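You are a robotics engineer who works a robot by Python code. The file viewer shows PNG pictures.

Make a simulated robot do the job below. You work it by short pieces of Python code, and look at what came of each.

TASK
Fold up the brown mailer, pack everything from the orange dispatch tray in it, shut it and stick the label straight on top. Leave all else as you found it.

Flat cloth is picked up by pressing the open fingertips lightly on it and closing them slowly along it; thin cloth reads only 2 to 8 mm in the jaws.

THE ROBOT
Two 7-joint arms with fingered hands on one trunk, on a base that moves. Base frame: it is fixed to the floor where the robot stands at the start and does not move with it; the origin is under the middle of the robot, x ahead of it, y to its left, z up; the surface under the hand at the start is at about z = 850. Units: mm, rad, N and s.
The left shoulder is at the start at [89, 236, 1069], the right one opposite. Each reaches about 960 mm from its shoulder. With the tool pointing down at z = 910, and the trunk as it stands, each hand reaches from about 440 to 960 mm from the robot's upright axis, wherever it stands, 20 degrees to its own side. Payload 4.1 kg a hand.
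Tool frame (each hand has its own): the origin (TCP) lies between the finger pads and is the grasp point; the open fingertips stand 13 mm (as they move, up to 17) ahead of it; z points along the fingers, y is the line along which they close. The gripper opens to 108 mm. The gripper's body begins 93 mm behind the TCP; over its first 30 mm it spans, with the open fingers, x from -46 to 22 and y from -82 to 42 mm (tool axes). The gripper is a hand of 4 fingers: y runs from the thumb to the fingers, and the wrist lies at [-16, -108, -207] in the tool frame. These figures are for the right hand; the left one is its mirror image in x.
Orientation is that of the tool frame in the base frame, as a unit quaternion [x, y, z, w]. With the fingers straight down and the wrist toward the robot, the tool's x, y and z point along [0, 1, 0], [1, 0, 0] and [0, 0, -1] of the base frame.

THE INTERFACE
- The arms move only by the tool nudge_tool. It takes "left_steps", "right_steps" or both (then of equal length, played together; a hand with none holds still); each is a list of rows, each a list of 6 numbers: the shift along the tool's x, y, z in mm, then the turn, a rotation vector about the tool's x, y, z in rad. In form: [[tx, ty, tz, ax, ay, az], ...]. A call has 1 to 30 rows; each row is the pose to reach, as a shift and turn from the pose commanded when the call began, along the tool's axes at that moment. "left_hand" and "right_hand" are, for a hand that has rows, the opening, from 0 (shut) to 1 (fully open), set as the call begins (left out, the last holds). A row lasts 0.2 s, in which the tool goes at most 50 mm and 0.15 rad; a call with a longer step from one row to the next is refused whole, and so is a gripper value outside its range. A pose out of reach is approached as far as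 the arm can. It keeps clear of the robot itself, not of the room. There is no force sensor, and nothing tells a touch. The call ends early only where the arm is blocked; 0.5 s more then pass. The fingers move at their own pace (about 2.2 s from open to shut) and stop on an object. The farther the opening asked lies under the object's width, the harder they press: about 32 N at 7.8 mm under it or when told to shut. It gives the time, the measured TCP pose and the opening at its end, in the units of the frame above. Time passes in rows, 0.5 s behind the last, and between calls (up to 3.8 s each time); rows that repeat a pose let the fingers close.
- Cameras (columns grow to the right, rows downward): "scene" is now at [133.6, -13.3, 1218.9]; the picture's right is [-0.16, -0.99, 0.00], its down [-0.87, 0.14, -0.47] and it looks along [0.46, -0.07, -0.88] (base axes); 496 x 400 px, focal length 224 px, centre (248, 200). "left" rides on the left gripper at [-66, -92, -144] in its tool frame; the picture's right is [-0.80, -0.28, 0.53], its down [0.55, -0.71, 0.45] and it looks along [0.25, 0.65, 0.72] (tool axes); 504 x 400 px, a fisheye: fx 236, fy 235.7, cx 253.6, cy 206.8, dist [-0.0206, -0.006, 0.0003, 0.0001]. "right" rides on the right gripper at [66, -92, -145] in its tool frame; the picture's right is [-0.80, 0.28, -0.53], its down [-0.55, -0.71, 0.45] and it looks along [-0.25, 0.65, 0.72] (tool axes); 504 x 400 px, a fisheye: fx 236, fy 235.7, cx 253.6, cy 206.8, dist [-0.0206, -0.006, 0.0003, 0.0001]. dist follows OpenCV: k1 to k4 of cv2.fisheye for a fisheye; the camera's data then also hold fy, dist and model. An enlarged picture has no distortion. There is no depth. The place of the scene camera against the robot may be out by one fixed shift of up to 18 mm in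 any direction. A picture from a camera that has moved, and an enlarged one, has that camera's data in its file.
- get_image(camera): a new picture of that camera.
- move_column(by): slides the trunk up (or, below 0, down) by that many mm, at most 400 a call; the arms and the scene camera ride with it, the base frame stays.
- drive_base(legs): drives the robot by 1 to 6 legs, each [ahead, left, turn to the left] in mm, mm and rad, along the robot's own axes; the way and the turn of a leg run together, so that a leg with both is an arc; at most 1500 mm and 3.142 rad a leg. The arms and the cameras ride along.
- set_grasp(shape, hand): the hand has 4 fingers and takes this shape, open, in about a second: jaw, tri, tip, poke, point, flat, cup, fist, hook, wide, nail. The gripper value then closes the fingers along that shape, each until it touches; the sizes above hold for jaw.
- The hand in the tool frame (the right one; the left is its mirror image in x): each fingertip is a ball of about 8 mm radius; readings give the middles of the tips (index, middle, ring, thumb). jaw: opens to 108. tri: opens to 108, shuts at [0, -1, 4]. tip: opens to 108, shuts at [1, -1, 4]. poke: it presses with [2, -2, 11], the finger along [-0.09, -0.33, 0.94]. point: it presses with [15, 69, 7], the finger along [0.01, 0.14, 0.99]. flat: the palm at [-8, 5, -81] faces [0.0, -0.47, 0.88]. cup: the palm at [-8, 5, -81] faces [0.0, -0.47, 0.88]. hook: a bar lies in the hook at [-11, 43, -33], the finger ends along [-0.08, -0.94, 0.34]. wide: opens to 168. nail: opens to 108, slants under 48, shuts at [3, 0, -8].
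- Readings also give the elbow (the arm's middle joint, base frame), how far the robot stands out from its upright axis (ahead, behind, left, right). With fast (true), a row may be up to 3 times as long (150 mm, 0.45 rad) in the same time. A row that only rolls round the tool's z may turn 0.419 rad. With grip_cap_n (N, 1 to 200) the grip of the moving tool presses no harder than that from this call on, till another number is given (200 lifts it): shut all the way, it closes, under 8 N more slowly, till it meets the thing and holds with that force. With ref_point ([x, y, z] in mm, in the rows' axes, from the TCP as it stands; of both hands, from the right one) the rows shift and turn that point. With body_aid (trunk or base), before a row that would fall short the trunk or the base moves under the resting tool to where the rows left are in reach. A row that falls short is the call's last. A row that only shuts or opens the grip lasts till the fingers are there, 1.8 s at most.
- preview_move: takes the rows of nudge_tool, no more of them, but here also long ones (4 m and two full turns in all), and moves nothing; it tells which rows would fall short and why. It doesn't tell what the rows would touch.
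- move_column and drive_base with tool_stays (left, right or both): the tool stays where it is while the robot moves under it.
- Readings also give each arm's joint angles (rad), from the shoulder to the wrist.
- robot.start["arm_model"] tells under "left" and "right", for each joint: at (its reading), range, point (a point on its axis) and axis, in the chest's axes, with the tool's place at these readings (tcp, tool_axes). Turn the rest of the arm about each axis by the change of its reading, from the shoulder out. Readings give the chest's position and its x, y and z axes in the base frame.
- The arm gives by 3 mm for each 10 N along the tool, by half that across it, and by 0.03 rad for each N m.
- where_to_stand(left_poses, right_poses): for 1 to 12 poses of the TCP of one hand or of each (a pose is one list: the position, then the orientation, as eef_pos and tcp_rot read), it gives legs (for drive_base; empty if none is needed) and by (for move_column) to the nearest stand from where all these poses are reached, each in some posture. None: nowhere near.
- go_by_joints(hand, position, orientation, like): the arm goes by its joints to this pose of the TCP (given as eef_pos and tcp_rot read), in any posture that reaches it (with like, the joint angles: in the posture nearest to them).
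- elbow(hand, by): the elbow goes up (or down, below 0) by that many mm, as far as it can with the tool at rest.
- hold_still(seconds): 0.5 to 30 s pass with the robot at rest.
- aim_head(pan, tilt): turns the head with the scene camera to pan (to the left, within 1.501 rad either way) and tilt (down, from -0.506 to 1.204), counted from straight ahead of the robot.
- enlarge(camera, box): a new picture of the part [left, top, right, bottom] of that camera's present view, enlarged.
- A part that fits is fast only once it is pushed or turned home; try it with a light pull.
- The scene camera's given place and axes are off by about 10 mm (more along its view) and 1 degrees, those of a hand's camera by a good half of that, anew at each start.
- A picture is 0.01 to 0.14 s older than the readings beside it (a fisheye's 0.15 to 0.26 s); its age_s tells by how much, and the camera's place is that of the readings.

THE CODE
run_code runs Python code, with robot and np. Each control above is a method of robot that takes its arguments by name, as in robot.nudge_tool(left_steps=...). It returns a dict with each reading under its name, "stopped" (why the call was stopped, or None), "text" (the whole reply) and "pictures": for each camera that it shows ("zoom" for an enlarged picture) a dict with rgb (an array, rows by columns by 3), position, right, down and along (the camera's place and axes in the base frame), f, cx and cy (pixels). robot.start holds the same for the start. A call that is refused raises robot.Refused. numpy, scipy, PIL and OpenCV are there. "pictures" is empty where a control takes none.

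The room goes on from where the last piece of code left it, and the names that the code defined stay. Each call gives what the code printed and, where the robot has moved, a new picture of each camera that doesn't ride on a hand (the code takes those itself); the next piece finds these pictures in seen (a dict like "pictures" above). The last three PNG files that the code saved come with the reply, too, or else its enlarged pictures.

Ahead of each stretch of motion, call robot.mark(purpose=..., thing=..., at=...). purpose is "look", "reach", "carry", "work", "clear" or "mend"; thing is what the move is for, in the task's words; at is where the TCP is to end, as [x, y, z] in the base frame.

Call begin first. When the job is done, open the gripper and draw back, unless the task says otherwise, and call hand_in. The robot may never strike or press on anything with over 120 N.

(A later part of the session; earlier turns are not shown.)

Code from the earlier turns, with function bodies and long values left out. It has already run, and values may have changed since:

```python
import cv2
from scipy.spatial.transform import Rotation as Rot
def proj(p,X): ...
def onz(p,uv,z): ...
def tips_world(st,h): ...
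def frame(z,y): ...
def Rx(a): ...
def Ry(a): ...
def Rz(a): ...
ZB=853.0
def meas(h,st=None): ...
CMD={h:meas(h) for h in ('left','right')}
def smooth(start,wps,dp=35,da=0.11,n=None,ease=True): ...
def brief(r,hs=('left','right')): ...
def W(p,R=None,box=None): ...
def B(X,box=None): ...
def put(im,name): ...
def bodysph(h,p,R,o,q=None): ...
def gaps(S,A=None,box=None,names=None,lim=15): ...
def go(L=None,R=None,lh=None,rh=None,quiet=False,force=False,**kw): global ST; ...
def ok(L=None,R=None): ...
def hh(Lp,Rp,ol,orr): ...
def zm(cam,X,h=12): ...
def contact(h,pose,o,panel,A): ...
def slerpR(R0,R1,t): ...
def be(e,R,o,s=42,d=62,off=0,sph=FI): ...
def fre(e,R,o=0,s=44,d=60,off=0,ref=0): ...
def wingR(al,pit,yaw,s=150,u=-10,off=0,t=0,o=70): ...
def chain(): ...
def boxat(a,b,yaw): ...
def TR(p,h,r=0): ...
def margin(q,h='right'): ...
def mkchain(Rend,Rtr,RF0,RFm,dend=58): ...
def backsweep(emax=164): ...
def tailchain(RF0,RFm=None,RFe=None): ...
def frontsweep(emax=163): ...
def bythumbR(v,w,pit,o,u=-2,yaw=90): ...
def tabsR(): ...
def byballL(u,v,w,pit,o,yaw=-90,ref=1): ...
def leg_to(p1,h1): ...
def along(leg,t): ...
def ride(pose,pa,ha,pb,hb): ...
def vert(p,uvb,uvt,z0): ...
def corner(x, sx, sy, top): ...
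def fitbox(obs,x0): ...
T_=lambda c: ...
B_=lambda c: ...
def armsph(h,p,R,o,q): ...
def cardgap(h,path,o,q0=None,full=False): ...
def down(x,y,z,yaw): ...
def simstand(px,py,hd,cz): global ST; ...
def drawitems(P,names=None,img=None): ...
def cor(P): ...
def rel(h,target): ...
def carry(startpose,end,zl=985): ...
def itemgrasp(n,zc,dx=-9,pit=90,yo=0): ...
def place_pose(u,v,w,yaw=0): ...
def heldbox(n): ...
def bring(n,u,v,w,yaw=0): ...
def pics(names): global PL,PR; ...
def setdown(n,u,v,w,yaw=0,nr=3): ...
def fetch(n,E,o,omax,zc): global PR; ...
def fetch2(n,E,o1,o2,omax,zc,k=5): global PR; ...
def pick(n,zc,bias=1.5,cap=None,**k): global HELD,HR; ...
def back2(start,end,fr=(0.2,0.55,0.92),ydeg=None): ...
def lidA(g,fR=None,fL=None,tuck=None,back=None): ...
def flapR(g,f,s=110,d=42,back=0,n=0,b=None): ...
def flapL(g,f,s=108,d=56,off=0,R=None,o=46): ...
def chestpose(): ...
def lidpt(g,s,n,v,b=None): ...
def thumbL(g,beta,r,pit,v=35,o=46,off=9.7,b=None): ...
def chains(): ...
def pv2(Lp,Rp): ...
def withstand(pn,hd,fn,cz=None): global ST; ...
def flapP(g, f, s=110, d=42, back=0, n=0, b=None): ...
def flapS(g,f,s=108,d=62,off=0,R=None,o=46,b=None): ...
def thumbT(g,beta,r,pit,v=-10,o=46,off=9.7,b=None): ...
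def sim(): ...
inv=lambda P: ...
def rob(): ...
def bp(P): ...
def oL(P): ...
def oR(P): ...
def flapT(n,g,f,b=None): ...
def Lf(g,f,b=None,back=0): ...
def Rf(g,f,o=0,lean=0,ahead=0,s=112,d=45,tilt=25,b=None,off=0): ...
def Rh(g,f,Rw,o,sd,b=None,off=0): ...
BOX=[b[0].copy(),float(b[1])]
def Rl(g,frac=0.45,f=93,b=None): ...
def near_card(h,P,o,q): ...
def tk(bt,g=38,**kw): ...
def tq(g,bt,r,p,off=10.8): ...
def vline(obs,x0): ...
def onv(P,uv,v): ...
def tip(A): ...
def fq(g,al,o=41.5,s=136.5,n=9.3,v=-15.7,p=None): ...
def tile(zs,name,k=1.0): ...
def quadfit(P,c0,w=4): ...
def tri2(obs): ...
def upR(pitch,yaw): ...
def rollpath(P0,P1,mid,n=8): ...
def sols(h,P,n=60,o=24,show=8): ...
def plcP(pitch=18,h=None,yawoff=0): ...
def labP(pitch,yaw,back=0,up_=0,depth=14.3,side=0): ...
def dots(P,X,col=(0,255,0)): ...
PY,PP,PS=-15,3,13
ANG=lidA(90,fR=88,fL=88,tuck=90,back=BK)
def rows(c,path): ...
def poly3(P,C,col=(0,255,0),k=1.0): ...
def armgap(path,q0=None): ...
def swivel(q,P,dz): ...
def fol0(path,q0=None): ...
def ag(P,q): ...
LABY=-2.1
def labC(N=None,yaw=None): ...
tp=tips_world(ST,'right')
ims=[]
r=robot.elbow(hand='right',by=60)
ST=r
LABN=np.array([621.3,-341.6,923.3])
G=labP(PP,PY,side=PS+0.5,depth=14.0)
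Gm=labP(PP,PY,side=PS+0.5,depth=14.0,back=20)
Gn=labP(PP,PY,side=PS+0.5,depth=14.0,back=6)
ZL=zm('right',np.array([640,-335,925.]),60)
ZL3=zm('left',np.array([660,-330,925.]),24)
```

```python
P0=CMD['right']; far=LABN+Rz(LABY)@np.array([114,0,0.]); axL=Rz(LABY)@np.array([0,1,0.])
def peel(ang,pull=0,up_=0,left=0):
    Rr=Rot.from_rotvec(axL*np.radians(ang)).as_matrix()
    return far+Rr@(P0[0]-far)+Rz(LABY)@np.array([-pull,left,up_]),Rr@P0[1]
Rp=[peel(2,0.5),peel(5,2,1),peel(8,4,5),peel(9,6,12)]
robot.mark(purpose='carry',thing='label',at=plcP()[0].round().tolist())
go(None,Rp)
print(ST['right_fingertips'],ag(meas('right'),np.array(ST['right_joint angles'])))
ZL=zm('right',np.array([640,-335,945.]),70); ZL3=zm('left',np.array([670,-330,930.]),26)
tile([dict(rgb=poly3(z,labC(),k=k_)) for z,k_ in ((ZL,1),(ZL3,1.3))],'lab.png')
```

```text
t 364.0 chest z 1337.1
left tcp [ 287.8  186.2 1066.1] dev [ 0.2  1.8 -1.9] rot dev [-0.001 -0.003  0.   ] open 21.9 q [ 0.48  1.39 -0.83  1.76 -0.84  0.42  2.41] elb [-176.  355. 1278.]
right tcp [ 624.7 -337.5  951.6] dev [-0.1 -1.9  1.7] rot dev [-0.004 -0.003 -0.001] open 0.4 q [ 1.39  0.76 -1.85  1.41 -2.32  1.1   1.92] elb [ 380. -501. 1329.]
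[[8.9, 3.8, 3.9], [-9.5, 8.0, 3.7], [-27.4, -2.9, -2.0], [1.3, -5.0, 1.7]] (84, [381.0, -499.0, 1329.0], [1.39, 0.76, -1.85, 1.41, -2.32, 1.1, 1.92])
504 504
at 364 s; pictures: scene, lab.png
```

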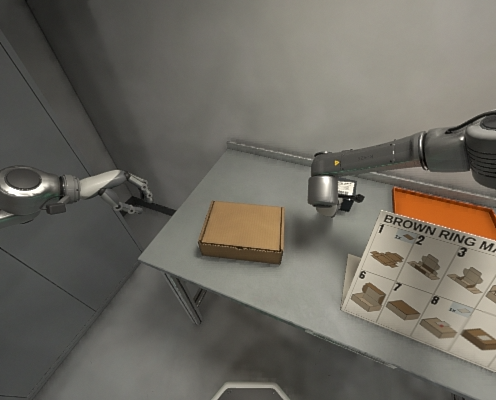

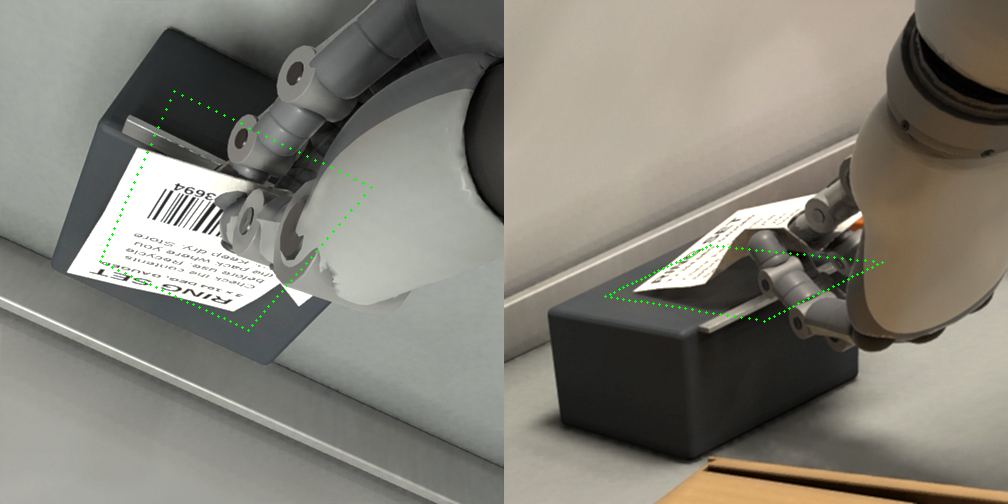

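```python
ZL3=zm('left',np.array([670,-335,945.]),17); ZL=zm('right',np.array([665,-340,945.]),50); ZS2=zm('scene',np.array([670,-335,945.]),20)
put(cv2.resize(ZL3['rgb'],None,fx=2,fy=2,interpolation=cv2.INTER_CUBIC),'z1.png'); put(cv2.resize(ZL['rgb'],None,fx=2,fy=2,interpolation=cv2.INTER_CUBIC),'z2.png'); put(cv2.resize(ZS2['rgb'],None,fx=2,fy=2,interpolation=cv2.INTER_CUBIC),'z3.png')
```

```text
at 364 s; pictures: z1.png, z2.png, z3.png
```

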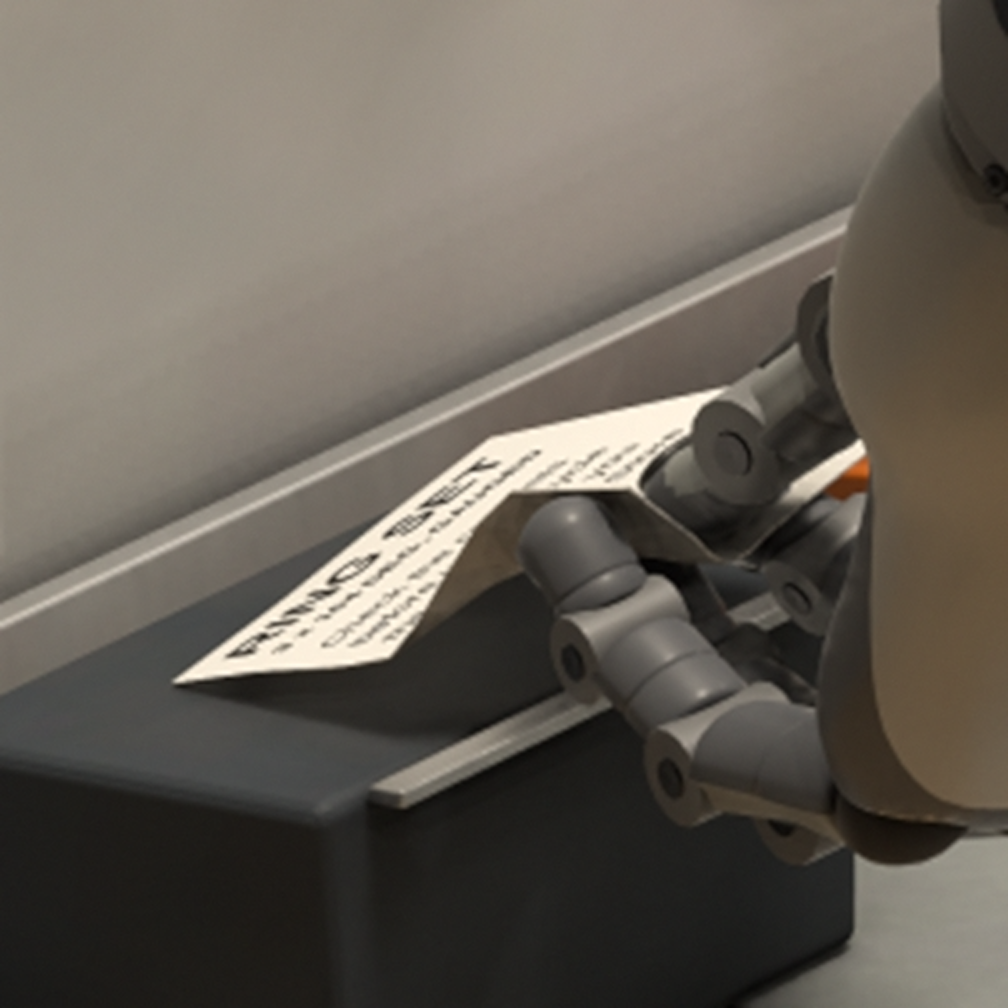

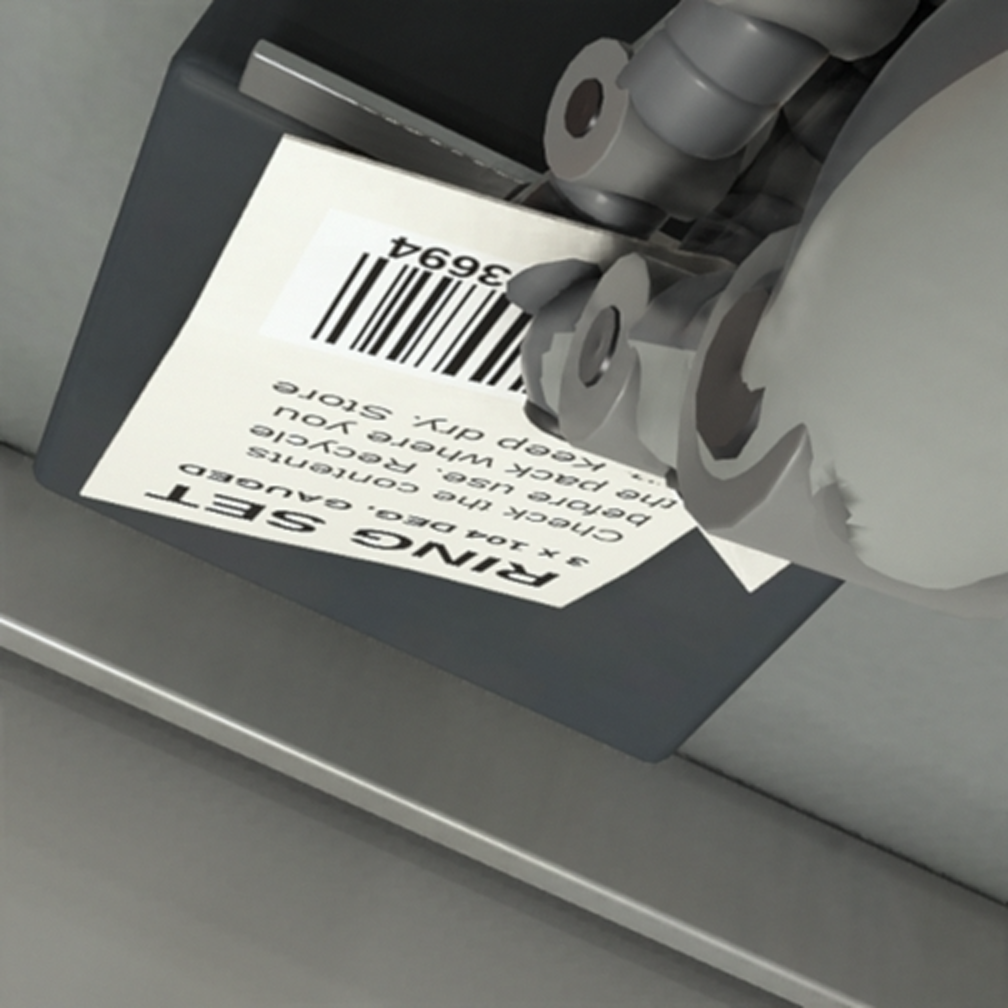

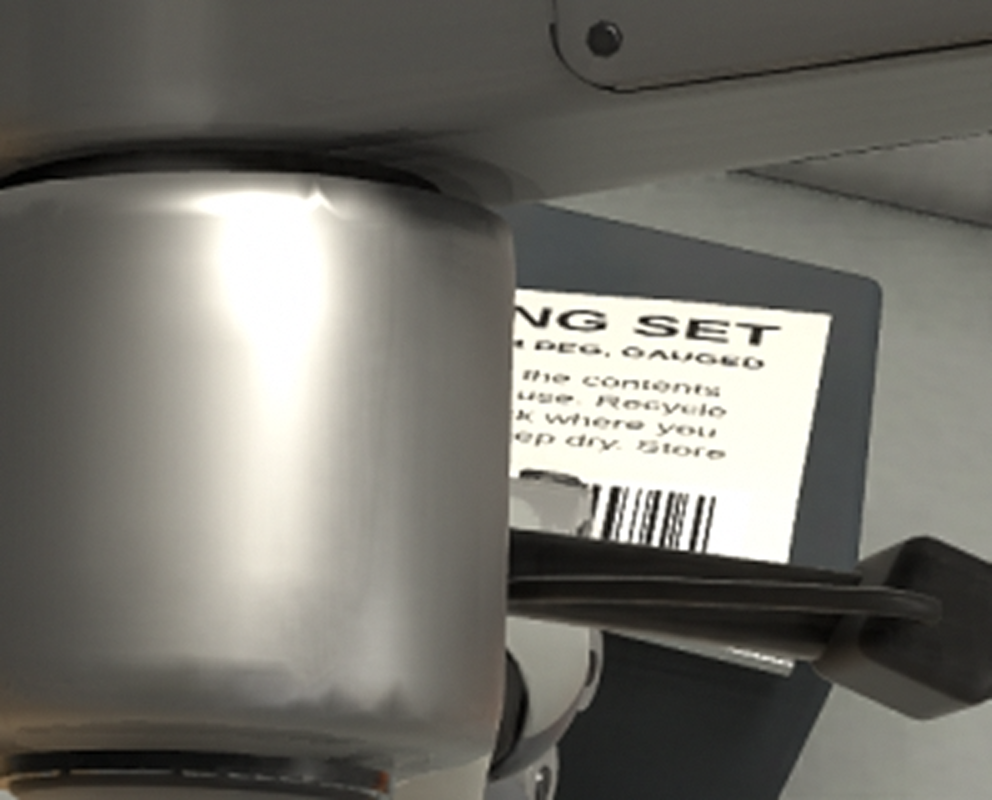

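```python
go(None,[peel(9,7,16),peel(9,8,20),peel(9,8,22)],grip_cap_n=7)
print(ST['right_fingertips'],ag(meas('right'),np.array(ST['right_joint angles'])))
ZL3=zm('left',np.array([670,-335,950.]),17); ZL=zm('right',np.array([665,-340,955.]),50)
put(cv2.resize(ZL3['rgb'],None,fx=2,fy=2,interpolation=cv2.INTER_CUBIC),'z1.png'); put(cv2.resize(ZL['rgb'],None,fx=2,fy=2,interpolation=cv2.INTER_CUBIC),'z2.png')
```

```text
t 365.1 chest z 1337.0
left tcp [ 288.   186.  1066.2] dev [ 0.4  1.6 -1.8] rot dev [-0.001 -0.003  0.   ] open 21.9 q [ 0.48  1.39 -0.83  1.77 -0.84  0.42  2.41] elb [-176.  355. 1278.]
right tcp [ 622.3 -337.2  961.6] dev [-0.5 -1.7  1.7] rot dev [-0.003 -0.003  0.003] open 0.4 q [ 1.41  0.78 -1.85  1.44 -2.32  1.12  1.93] elb [ 380. -507. 1337.]
[[8.9, 3.8, 3.9], [-9.7, 6.1, 2.5], [-26.2, -1.8, -0.8], [0.5, -7.7, 3.1]] (83, [382.0, -504.0, 1337.0], [1.41, 0.78, -1.85, 1.44, -2.32, 1.12, 1.93])
at 365 s; pictures: scene, z1.png, z2.png
```

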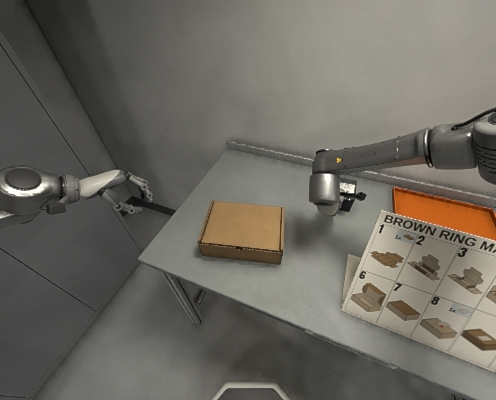

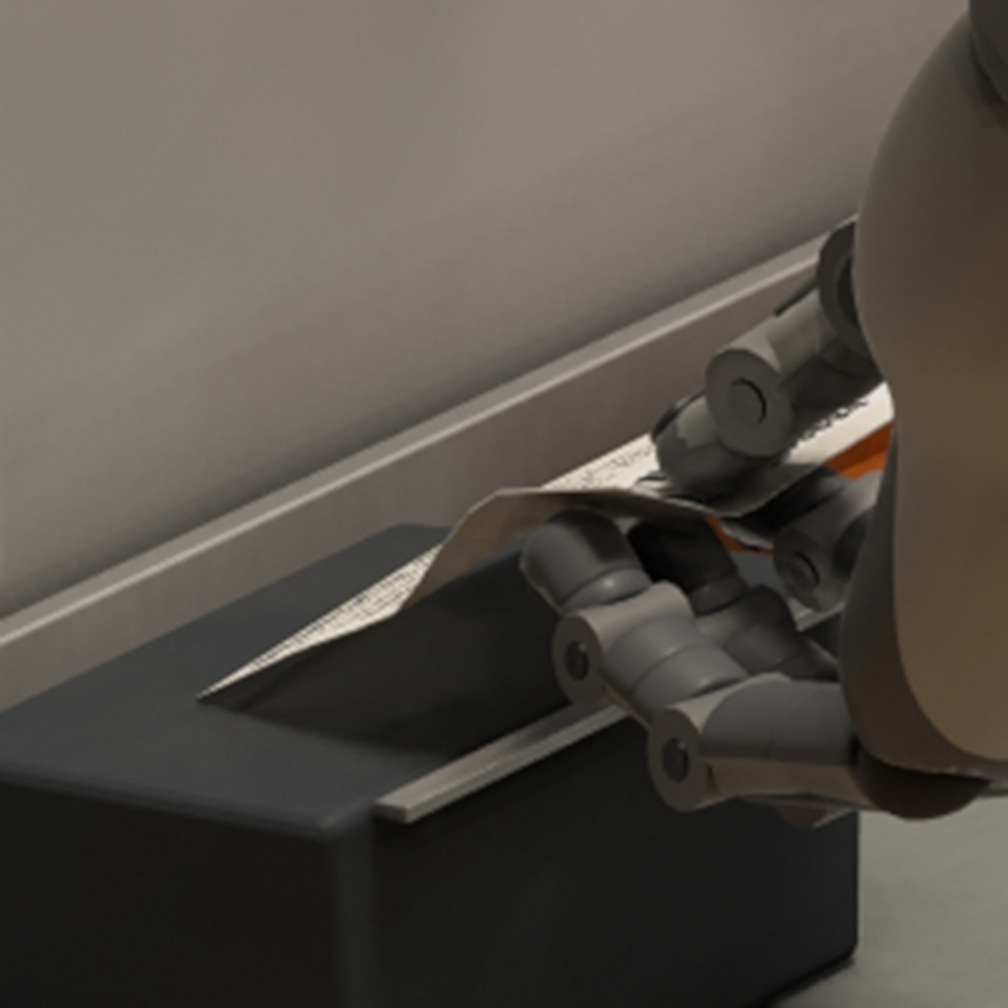

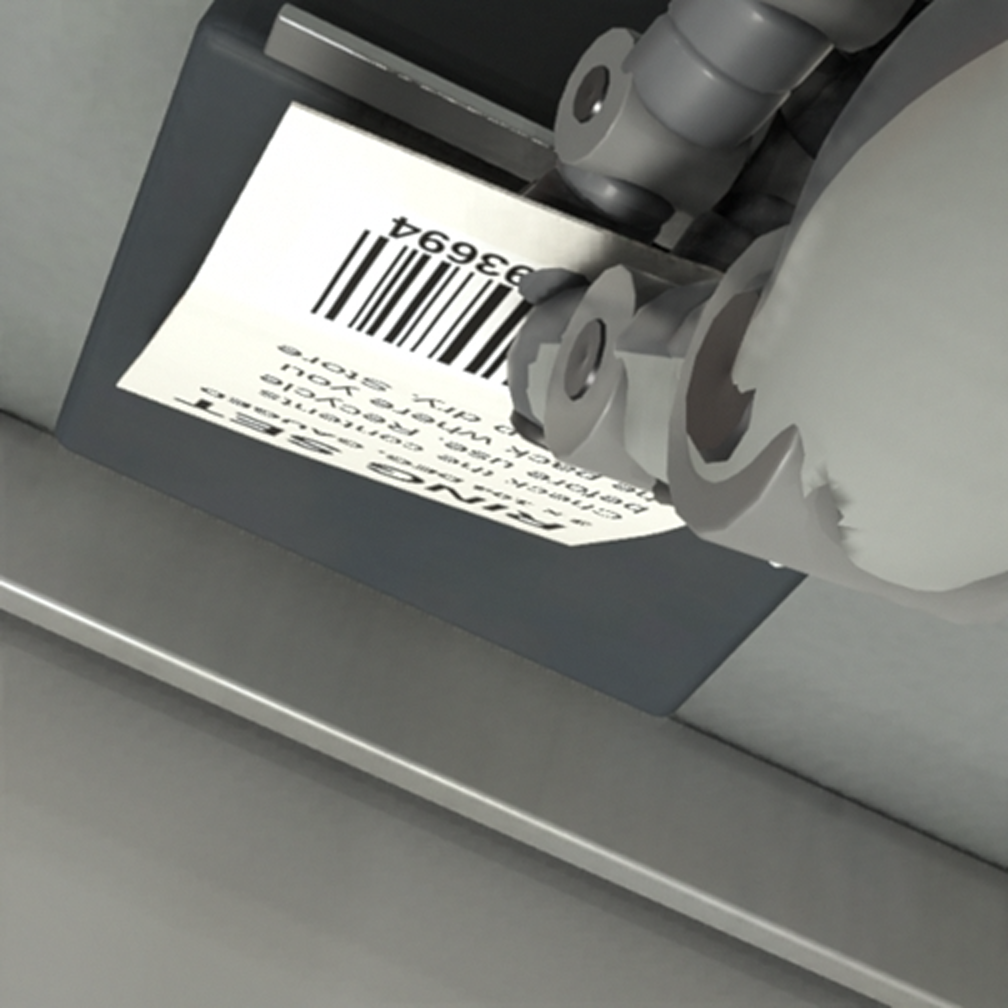

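```python
Rpick=Rz(LABY)@Rz(PY-LABY)@frame([1,0,0],[0,0,-1])    # hand level, as it sits on the label
skew=PY-LABY
def holdR(pitch,dyaw=0,roll=0): return Rz(dyaw)@Ry(pitch)@Rx(roll)@Rz(skew)@frame([1,0,0],[0,0,-1])
Hov=W((-42,-13,190),holdR(12))
P1=CMD['right']
RP=smooth(P1,[(P1[0]+[-4,10,55],P1[1]),(np.array([560,-255,1055.]),slerpR(P1[1],Hov[1],0.2)),(np.array([440,-130,1055.]),slerpR(P1[1],Hov[1],0.8)),Hov],dp=30,da=0.1)
for P,q in zip(RP,fol0(RP)):
    S=armsph('right',*P,0,q); print(P[0].round(),ag(P,q),near_card('right',P,0,q)[:2],round(min(v[0] for v in gaps(S,ANG,lim=9999).values())))
print(ok(None,RP)); hh([CMD['left']],RP,22,0)
go(None,RP[:3])
print(ST['right_fingertips'],ag(meas('right'),np.array(ST['right_joint angles'])))
X=meas('right')[0]+[45,0,-25]
ZL3=zm('left',X,22); ZL=zm('right',X,60); tile([ZL3,ZL],'lab.png')
```

```text
[ 623. -335.  975.] (86, [382.0, -508.0, 1341.0], [1.41, 0.79, -1.82, 1.44, -2.3, 1.13, 1.89]) (42, 62) 102
[ 620. -329. 1004.] (95, [381.0, -514.0, 1356.0], [1.44, 0.82, -1.78, 1.49, -2.27, 1.17, 1.86]) (48, 62) 108
[ 612. -316. 1028.] (113, [381.0, -513.0, 1368.0], [1.47, 0.83, -1.75, 1.53, -2.25, 1.22, 1.85]) (59, 62) 109
[ 596. -296. 1042.] (133, [382.0, -504.0, 1375.0], [1.5, 0.81, -1.74, 1.58, -2.24, 1.28, 1.87]) (72, 62) 104
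[ 577. -274. 1052.] (155, [383.0, -491.0, 1379.0], [1.51, 0.79, -1.72, 1.62, -2.23, 1.32, 1.9]) (88, 62) 98
[ 558. -252. 1055.] (176, [384.0, -475.0, 1379.0], [1.53, 0.75, -1.71, 1.65, -2.23, 1.37, 1.93]) (104, 62) 87
[ 538. -230. 1055.] (178, [384.0, -457.0, 1377.0], [1.54, 0.7, -1.7, 1.67, -2.23, 1.4, 1.96]) (122, 62) 78
[ 518. -208. 1055.] (178, [383.0, -439.0, 1375.0], [1.54, 0.65, -1.7, 1.69, -2.23, 1.43, 1.99]) (142, 62) 75
[ 498. -186. 1055.] (180, [382.0, -420.0, 1373.0], [1.55, 0.6, -1.69, 1.7, -2.23, 1.46, 2.01]) (163, 62) 75
[ 477. -165. 1055.] (184, [379.0, -400.0, 1370.0], [1.56, 0.55, -1.68, 1.71, -2.23, 1.49, 2.04]) (184, 76) 76
[ 456. -144. 1055.] (190, [376.0, -380.0, 1367.0], [1.57, 0.5, -1.67, 1.72, -2.23, 1.52, 2.06]) (190, 76) 76
[ 433. -124. 1055.] (196, [370.0, -358.0, 1365.0], [1.58, 0.44, -1.67, 1.72, -2.22, 1.54, 2.09]) (196, 87) 76
[ 410. -106. 1051.] (199, [363.0, -336.0, 1362.0], [1.59, 0.38, -1.67, 1.72, -2.21, 1.57, 2.12]) (199, 87) 73
[ 386.  -89. 1046.] (204, [354.0, -312.0, 1357.0], [1.6, 0.32, -1.67, 1.71, -2.21, 1.58, 2.15]) (204, 87) 67
[ 374.  -81. 1043.] (207, [349.0, -301.0, 1355.0], [1.6, 0.28, -1.68, 1.7, -2.2, 1.59, 2.17]) (207, 87) 64
OK
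hand-hand [404. 401. 390. 371. 351. 329. 307. 284. 261. 240. 221. 204. 189. 171. 159.]
t 366.2 chest z 1336.6
left tcp [ 287.9  186.3 1066.1] dev [ 0.3  1.9 -1.9] rot dev [-0.001 -0.003  0.   ] open 21.9 q [ 0.48  1.39 -0.83  1.77 -0.84  0.42  2.41] elb [-176.  355. 1278.]
right tcp [ 611.3 -316.7 1030.2] dev [-0.8 -1.1  2.1] rot dev [-0.003 -0.003 -0.001] open 0.4 q [ 1.52  0.82 -1.83  1.55 -2.22  1.2   1.9 ] elb [ 383. -505. 1382.]
[[9.0, 3.7, 4.2], [-10.1, 6.4, 4.2], [-26.2, -1.8, -0.8], [0.5, -7.7, 3.1]] (113, [383.0, -506.0, 1383.0], [1.52, 0.82, -1.83, 1.55, -2.22, 1.2, 1.9])
504 504
at 366 s; pictures: scene, lab.png
```

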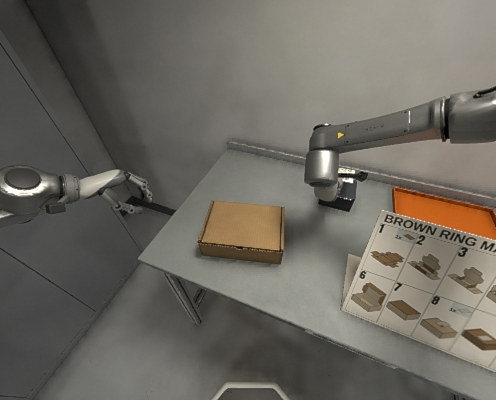

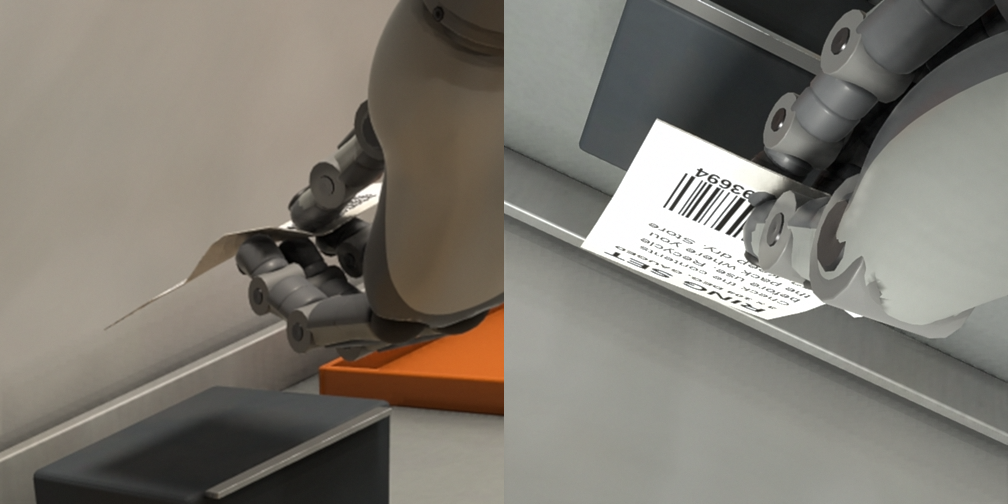

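```python
Hov=W((-42,-13,170),holdR(12))
RP=smooth(CMD['right'],[(np.array([560,-255,1048.]),slerpR(P1[1],Hov[1],0.25)),(np.array([440,-130,1042.]),slerpR(P1[1],Hov[1],0.8)),Hov],dp=30,da=0.1)
go(None,RP)
print(ST['right_fingertips'],'off',(B(meas('right')[0])-B(CMD['right'][0])).round(1))
X=W((5,-19,150))
ZL3=zm('left',X,42); ZL=zm('right',X,70); ZS2=zm('scene',W((0,-10,110)),50)
for z,nm in ((ZL3,'z1'),(ZL,'z2'),(ZS2,'z3')): put(cv2.resize(z['rgb'],None,fx=2,fy=2,interpolation=cv2.INTER_CUBIC),nm+'.png')
```

```text
t 369.3 chest z 1337.4
left tcp [ 288.2  186.1 1066. ] dev [ 0.6  1.7 -2. ] rot dev [-0.001 -0.003  0.   ] open 21.9 q [ 0.49  1.39 -0.84  1.77 -0.84  0.42  2.42] elb [-175.  354. 1278.]
right tcp [ 373.4  -82.3 1023.1] dev [-0.5 -1.   0.1] rot dev [-0.004 -0.001 -0.005] open 0.4 q [ 1.6   0.25 -1.73  1.68 -2.2   1.56  2.22] elb [ 345. -291. 1352.]
[[9.0, 3.7, 4.2], [-9.9, 6.3, 3.1], [-26.2, -1.8, -0.8], [0.5, -7.7, 3.1]] off [-0.7 -0.8  0.1]
at 369 s; pictures: scene, z1.png, z2.png, z3.png
```

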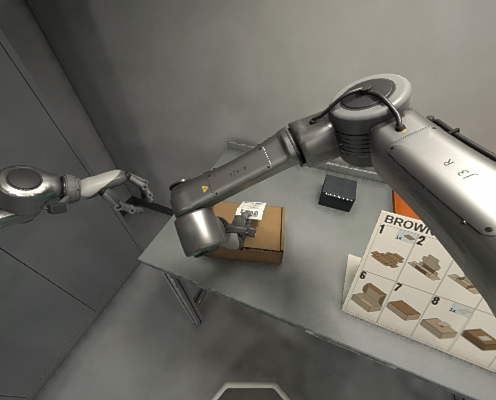

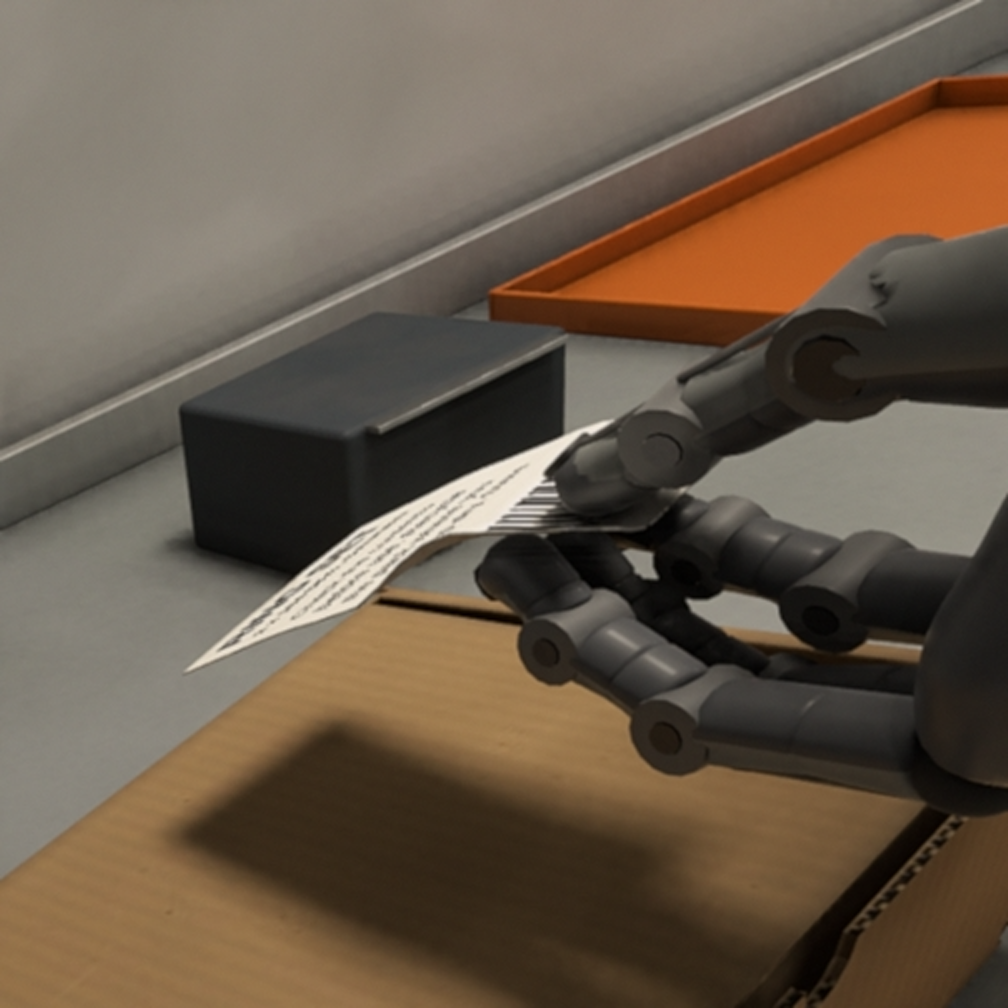

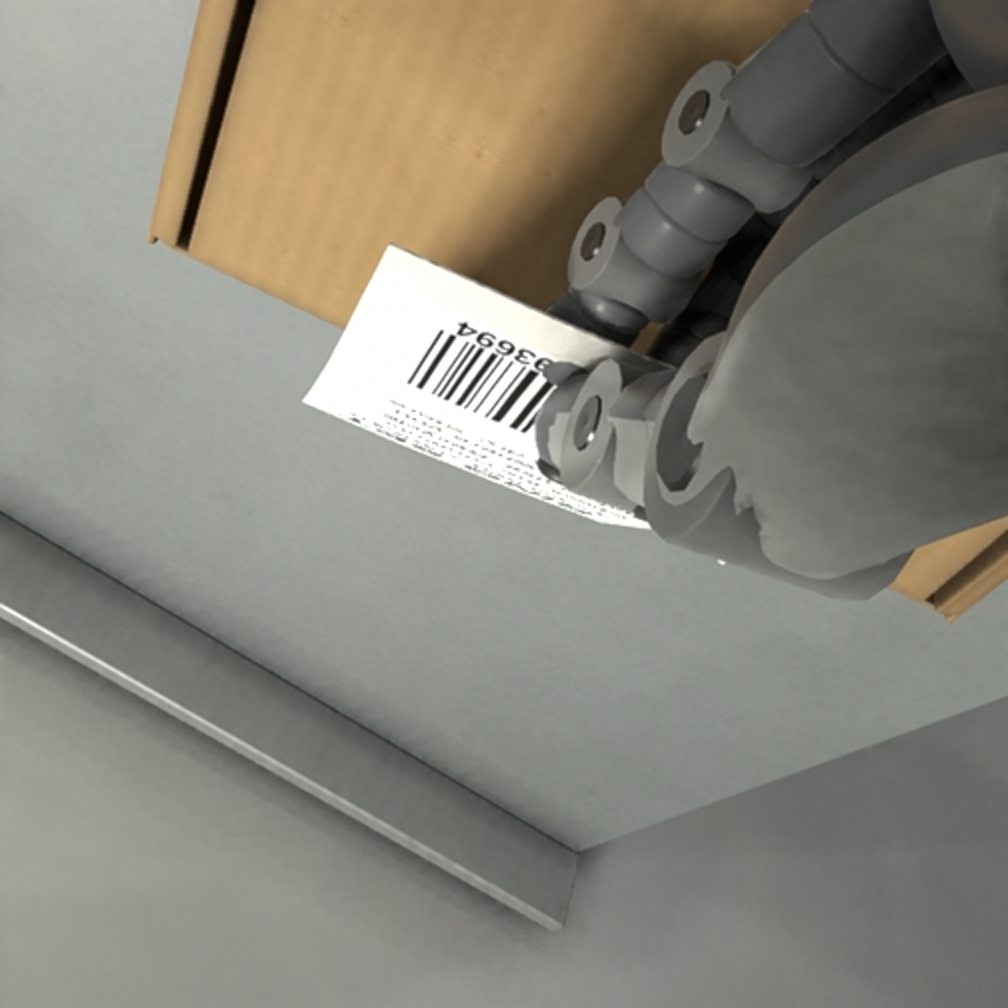

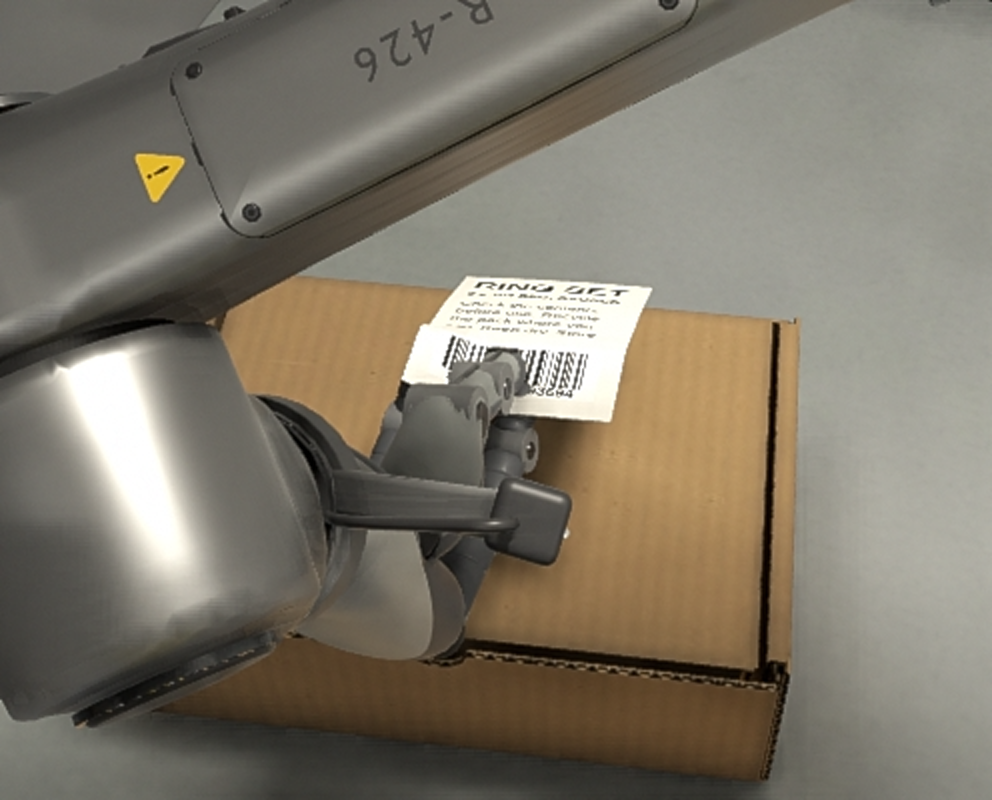

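```python
h2=lambda uv:((uv[0]-0.5)/2,(uv[1]-0.5)/2)
for nm,o_ in (('FL',[(ZL3,(186,671)),(ZL,(605,524)),(ZS2,(467,277))]),('FR',[(ZL3,(358,528)),(ZL,(303,402)),(ZS2,(652,287))]),('NR',[(ZL,(389,246)),(ZS2,(611,421))]),('NL',[(ZL3,(575,532)),(ZS2,(404,381))]),('L1',[(ZL3,(455,534)),(ZS2,(421,324)),(ZL,(722,563))])):
    X,r=tri2([(P,h2(uv)) for P,uv in o_]); print(nm,B(X).round(1),r, 'L+S:',B(tri2([(P,h2(uv)) for P,uv in o_ if P is not ZL])[0]).round(1) if nm in('FL','FR') else '')
def onw(P,uv,w): return B(onz(P,uv,ZB+w)).round(1)
print('scene lid',[onw(ZS2,h2(uv),81.5).tolist() for uv in ((300,277),(440,290),(772,321),(758,668),(475,641))])
print('right lid',[onw(ZL,h2(uv),81.5).tolist() for uv in ((187,251),(340,329),(895,585),(928,603),(256,0))])
print('left lid',[onw(ZL3,h2(uv),81.5).tolist() for uv in ((0,878),(371,603),(515,628),(925,800),(740,1005))])
print('shadow',[onw(ZL3,h2(uv),81.5).tolist() for uv in ((172,835),(340,718))])
print(B(tips_world(ST,'right')).round(1))
```

```text
FL [ 51.7   9.1 128.6] [1.1, 1.1, 1.0] L+S: [ 51.   10.  129.6]
FR [ 49.8 -66.6 134.1] [1.2, 1.6, 1.5] L+S: [ 49.1 -65.1 135.1]
NR [-59.  -56.9 180.2] [1.2, 1.2] L+S: 
NL [-50.2  16.8 181.6] [0.4, 0.4] L+S: 
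L1 [-22.7  13.5 178. ] [2.0, 3.0, 1.6] L+S: 
scene lid [[86.5, 90.9, 81.5], [85.7, 28.0, 81.5], [83.9, -117.4, 81.5], [-88.1, -115.8, 81.5], [-88.9, -11.1, 81.5]]
right lid [[84.0, -121.0, 81.5], [86.5, -73.5, 81.5], [84.9, 105.3, 81.5], [86.0, 117.1, 81.5], [-8.5, -119.0, 81.5]]
left lid [[87.1, 56.8, 81.5], [82.5, -118.5, 81.5], [33.5, -114.2, 81.5], [-88.0, -62.0, 81.5], [-88.3, 23.2, 81.5]]
shadow [[56.6, 18.7, 81.5], [50.6, -51.8, 81.5]]
[[-41.5 -23.6 166.1]
 [-38.9  -4.9 162.8]
 [-37.2  11.9 170.7]
 [-38.3 -15.  177. ]]
at 369 s; pictures: none, as the robot has not moved
```

```python
Pm=meas('right'); Rb=Rz(BOX[1]); pb=B(Pm[0]); Rhb=Rb.T@Pm[1]
Fm=np.array([50.7,-28.7,131.4]); Ft=Rhb.T@(Fm-pb)          # middle of the far edge in the tool frame
axis=Rz(-4.3)@Ry(30)@np.array([1,0,0.])
Rn=Rz(-0.5)@Ry(12)@Rz(4.3)@Rot.from_rotvec(axis*np.radians(4.8)).as_matrix()@Rhb
Tgt=W(np.array([54.5,-19,81.5+13])-Rn@Ft,Rn)
offR=Pm[0]-CMD['right'][0]; dR=Pm[1]@CMD['right'][1].T
TgtC=(Tgt[0]-offR,dR.T@Tgt[1])
Rp=smooth(CMD['right'],[TgtC],n=4)
print(bp(Tgt),ok(None,Rp)); print([gaps(bodysph('right',*P,0),ANG,names=['lid','front'],lim=99) for P in Rp])
go(None,Rp)
print(ST['right_fingertips'],'off',(B(meas('right')[0])-B(CMD['right'][0])).round(1))
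X=W((10,-19,115))
ZL3=zm('left',X,42); ZL=zm('right',X,70); ZS2=zm('scene',W((10,-10,100)),40)
for z,nm in ((ZL3,'z1'),(ZL,'z2'),(ZS2,'z3')): put(cv2.resize(z['rgb'],None,fx=2,fy=2,interpolation=cv2.INTER_CUBIC),nm+'.png')
```

```text
[-29.1  -9.3 152.5] OK
[{'lid': (43.1, 18), 'front': (45.4, 6)}, {'lid': (40.7, 18), 'front': (43.3, 6)}, {'lid': (38.4, 18), 'front': (41.5, 6)}, {'lid': (37.3, 18), 'front': (40.8, 6)}]
t 370.6 chest z 1337.4
left tcp [ 288.   186.1 1066.2] dev [ 0.4  1.7 -1.8] rot dev [-0.001 -0.003  0.   ] open 21.9 q [ 0.48  1.39 -0.83  1.77 -0.84  0.42  2.41] elb [-175.  354. 1278.]
right tcp [ 388.3  -75.2 1003.8] dev [ 2.  -1.1 -1.6] rot dev [-0.004 -0.005 -0.002] open 0.4 q [ 1.55  0.35 -1.66  1.62 -2.09  1.4   2.03] elb [ 361. -332. 1343.]
[[9.0, 3.7, 4.2], [-9.9, 6.3, 3.1], [-26.2, -1.8, -0.8], [0.5, -7.7, 3.1]] off [ 1.7 -1.5 -1.6]
at 371 s; pictures: scene, z1.png, z2.png, z3.png
```

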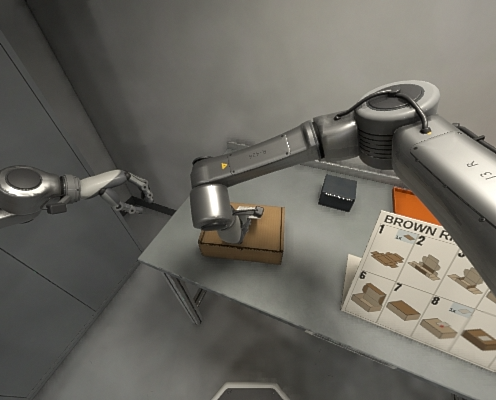

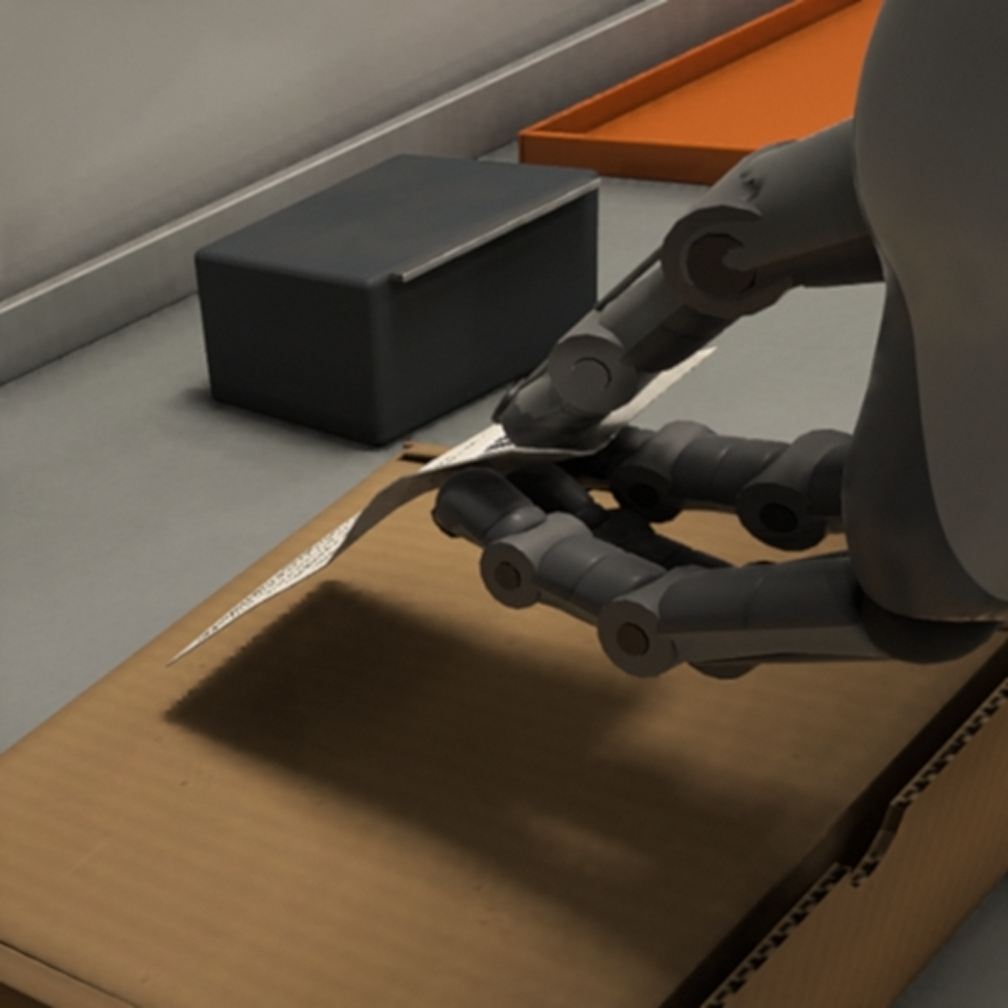

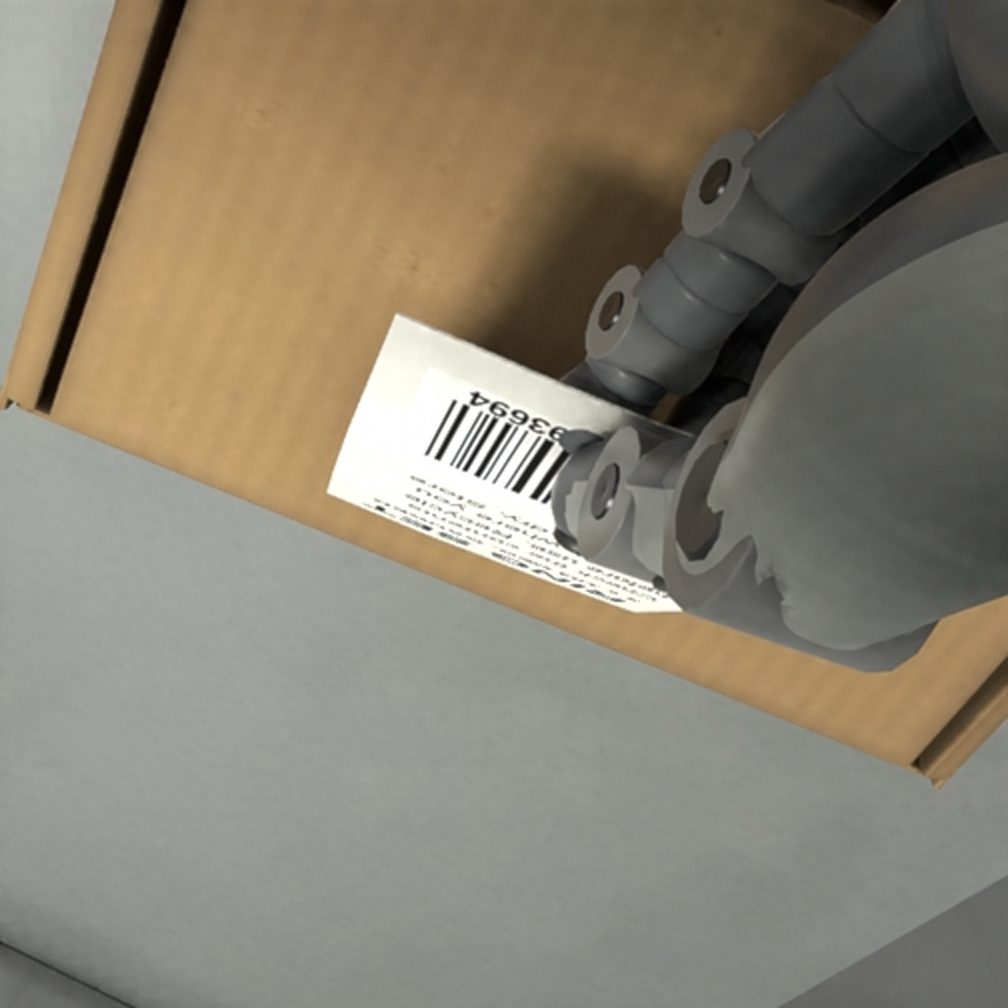

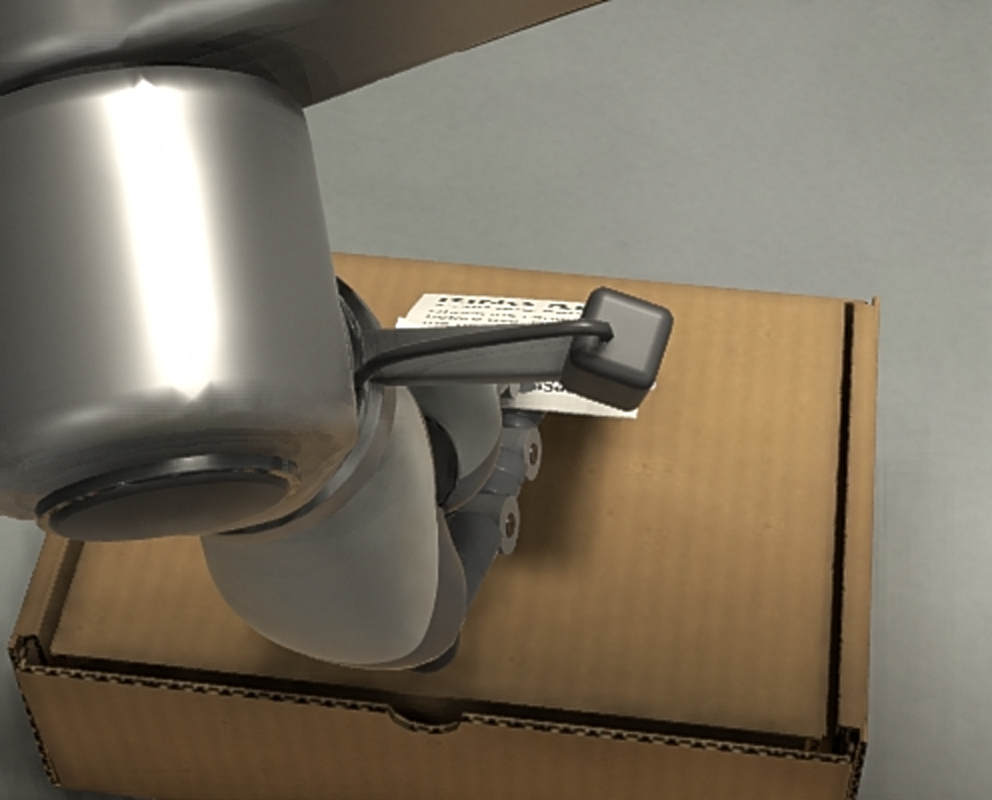

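```python
for nm,o_ in (('FL',[(ZL3,(167,665)),(ZL,(638,613)),(ZS2,(424,294))]),('FR',[(ZL3,(333,530)),(ZL,(328,492))]),('NR',[(ZL3,(716,348)),(ZL,(397,314)),(ZS2,(635,418))])):
    X,r=tri2([(P,h2(uv)) for P,uv in o_]); print(nm,B(X).round(1),r)
for w in (92,95):
    print(w,'scene edge',[onw(ZS2,h2(uv),w).tolist() for uv in ((424,294),(585,304))],'right edge',[onw(ZL,h2(uv),w).tolist() for uv in ((638,613),(328,492))],'left',[onw(ZL3,h2(uv),w).tolist() for uv in ((167,665),(300,556))])
print('scene lid',[onw(ZS2,h2(uv),81.5).tolist() for uv in ((335,253),(845,303),(826,738),(52,654))])
print('right lid',[onw(ZL,h2(uv),81.5).tolist() for uv in ((52,415),(450,586),(915,768),(188,0))])
print('shadow',[onw(ZL3,h2(uv),81.5).tolist() for uv in ((165,715),(330,582),(600,940))])
print(B(tips_world(ST,'right')).round(1))
```

```text
FL [57.3 24.2 96.5] [0.6, 1.2, 1.2]
FR [ 60.4 -53.8  94.8] [0.5, 0.5]
NR [-36.1 -54.2 155.8] [0.8, 1.8, 1.8]
92 scene edge [[61.3, 26.1, 92.0], [63.0, -28.9, 92.0]] right edge [[62.4, 25.0, 92.0], [63.9, -53.8, 92.0]] left [[61.4, 18.9, 92.0], [62.7, -42.0, 92.0]]
95 scene edge [[58.7, 25.6, 95.0], [60.3, -29.1, 95.0]] right edge [[59.5, 23.8, 95.0], [60.9, -53.8, 95.0]] left [[58.1, 22.6, 95.0], [59.5, -37.6, 95.0]]
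scene lid [[86.4, 62.2, 81.5], [83.0, -117.3, 81.5], [-89.2, -115.3, 81.5], [-87.4, 118.2, 81.5]]
right lid [[84.5, -120.1, 81.5], [88.0, -16.3, 81.5], [86.6, 118.8, 81.5], [-30.3, -118.6, 81.5]]
shadow [[57.7, 26.6, 81.5], [57.8, -47.4, 81.5], [-70.5, 55.9, 81.5]]
[[-26.1 -19.4 145.9]
 [-24.5  -0.5 143.6]
 [-21.5  15.7 152.3]
 [-20.9 -11.6 156.6]]
at 371 s; pictures: none, as the robot has not moved
```

```python
Pm=meas('right'); pb=B(Pm[0]); Rhb=Rb.T@Pm[1]; offR=Pm[0]-CMD['right'][0]; dR=Pm[1]@CMD['right'][1].T
def cm(P): return (P[0]-offR,dR.T@P[1])
Fm=np.array([59.5,-14.7,95.2]); Ft=Rhb.T@(Fm-pb); pin=np.array([3,-1,3.3])
R1=Rz(-1.7)@Rhb; F1=np.array([55.5,-19,81.3]); T1=F1-R1@Ft; pin1=T1+R1@pin; print('pinch rel',(pin1-F1).round(1))
path=[W(T1+[1,1,8],R1),W(T1+[0,0,3],R1),W(T1,R1)]
d0=pin1-F1; dirh=np.array([d0[0],d0[1],0]); L0=np.linalg.norm(dirh); dirh/=L0
for h,l,dp_ in ((50,87,1.5),(43,90.3,4),(37,92.3,6)):
    Rr=Ry(dp_)@R1; pp=F1+np.array([-l,d0[1],h]); path.append(W(pp-Rr@pin,Rr))
print([bp(P).tolist() for P in path]); print([gaps(bodysph('right',*P,0),ANG,names=['lid','front'],lim=99) for P in path])
robot.mark(purpose='carry',thing='label',at=path[-1][0].round().tolist())
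go(None,[cm(P) for P in path])
print(ST['right_fingertips'],'off',(B(meas('right')[0])-B(CMD['right'][0])).round(1))
X=W((10,-19,95))
ZL3=zm('left',X,42); ZL=zm('right',X,70); ZS2=zm('scene',W((10,-10,90)),40)
for z,nm in ((ZL3,'z1'),(ZL,'z2'),(ZS2,'z3')): put(cv2.resize(z['rgb'],None,fx=2,fy=2,interpolation=cv2.INTER_CUBIC),nm+'.png')
```

```text
pinch rel [-83.3   3.5  55.2]
[[-29.5, -10.8, 144.9], [-30.5, -11.8, 139.9], [-30.5, -11.8, 136.9], [-34.1, -11.8, 131.7], [-37.4, -11.8, 124.9], [-39.4, -11.8, 118.9]]
[{'lid': (29.6, 18), 'front': (33.2, 6)}, {'lid': (24.6, 18), 'front': (28.2, 6)}, {'lid': (21.6, 18), 'front': (25.4, 6)}, {'lid': (17.6, 18), 'front': (20.4, 6)}, {'lid': (12.8, 18), 'front': (14.8, 6)}, {'lid': (8.7, 18), 'front': (10.4, 6)}]
t 372.3 chest z 1337.4
left tcp [ 288.1  186.1 1066.1] dev [ 0.5  1.7 -1.9] rot dev [-0.001 -0.003  0.   ] open 21.9 q [ 0.48  1.39 -0.83  1.77 -0.84  0.42  2.41] elb [-175.  354. 1278.]
right tcp [375.8 -77.9 971.6] dev [ 1.6  0.6 -1.9] rot dev [-0.002 -0.005 -0.003] open 0.4 q [ 1.49  0.33 -1.65  1.56 -2.03  1.37  1.98] elb [ 360. -332. 1317.]
[[9.0, 3.7, 4.2], [-9.9, 6.3, 3.1], [-26.2, -1.8, -0.8], [0.5, -7.7, 3.1]] off [ 1.7  0.2 -1.9]
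at 372 s; pictures: scene, z1.png, z2.png, z3.png
```

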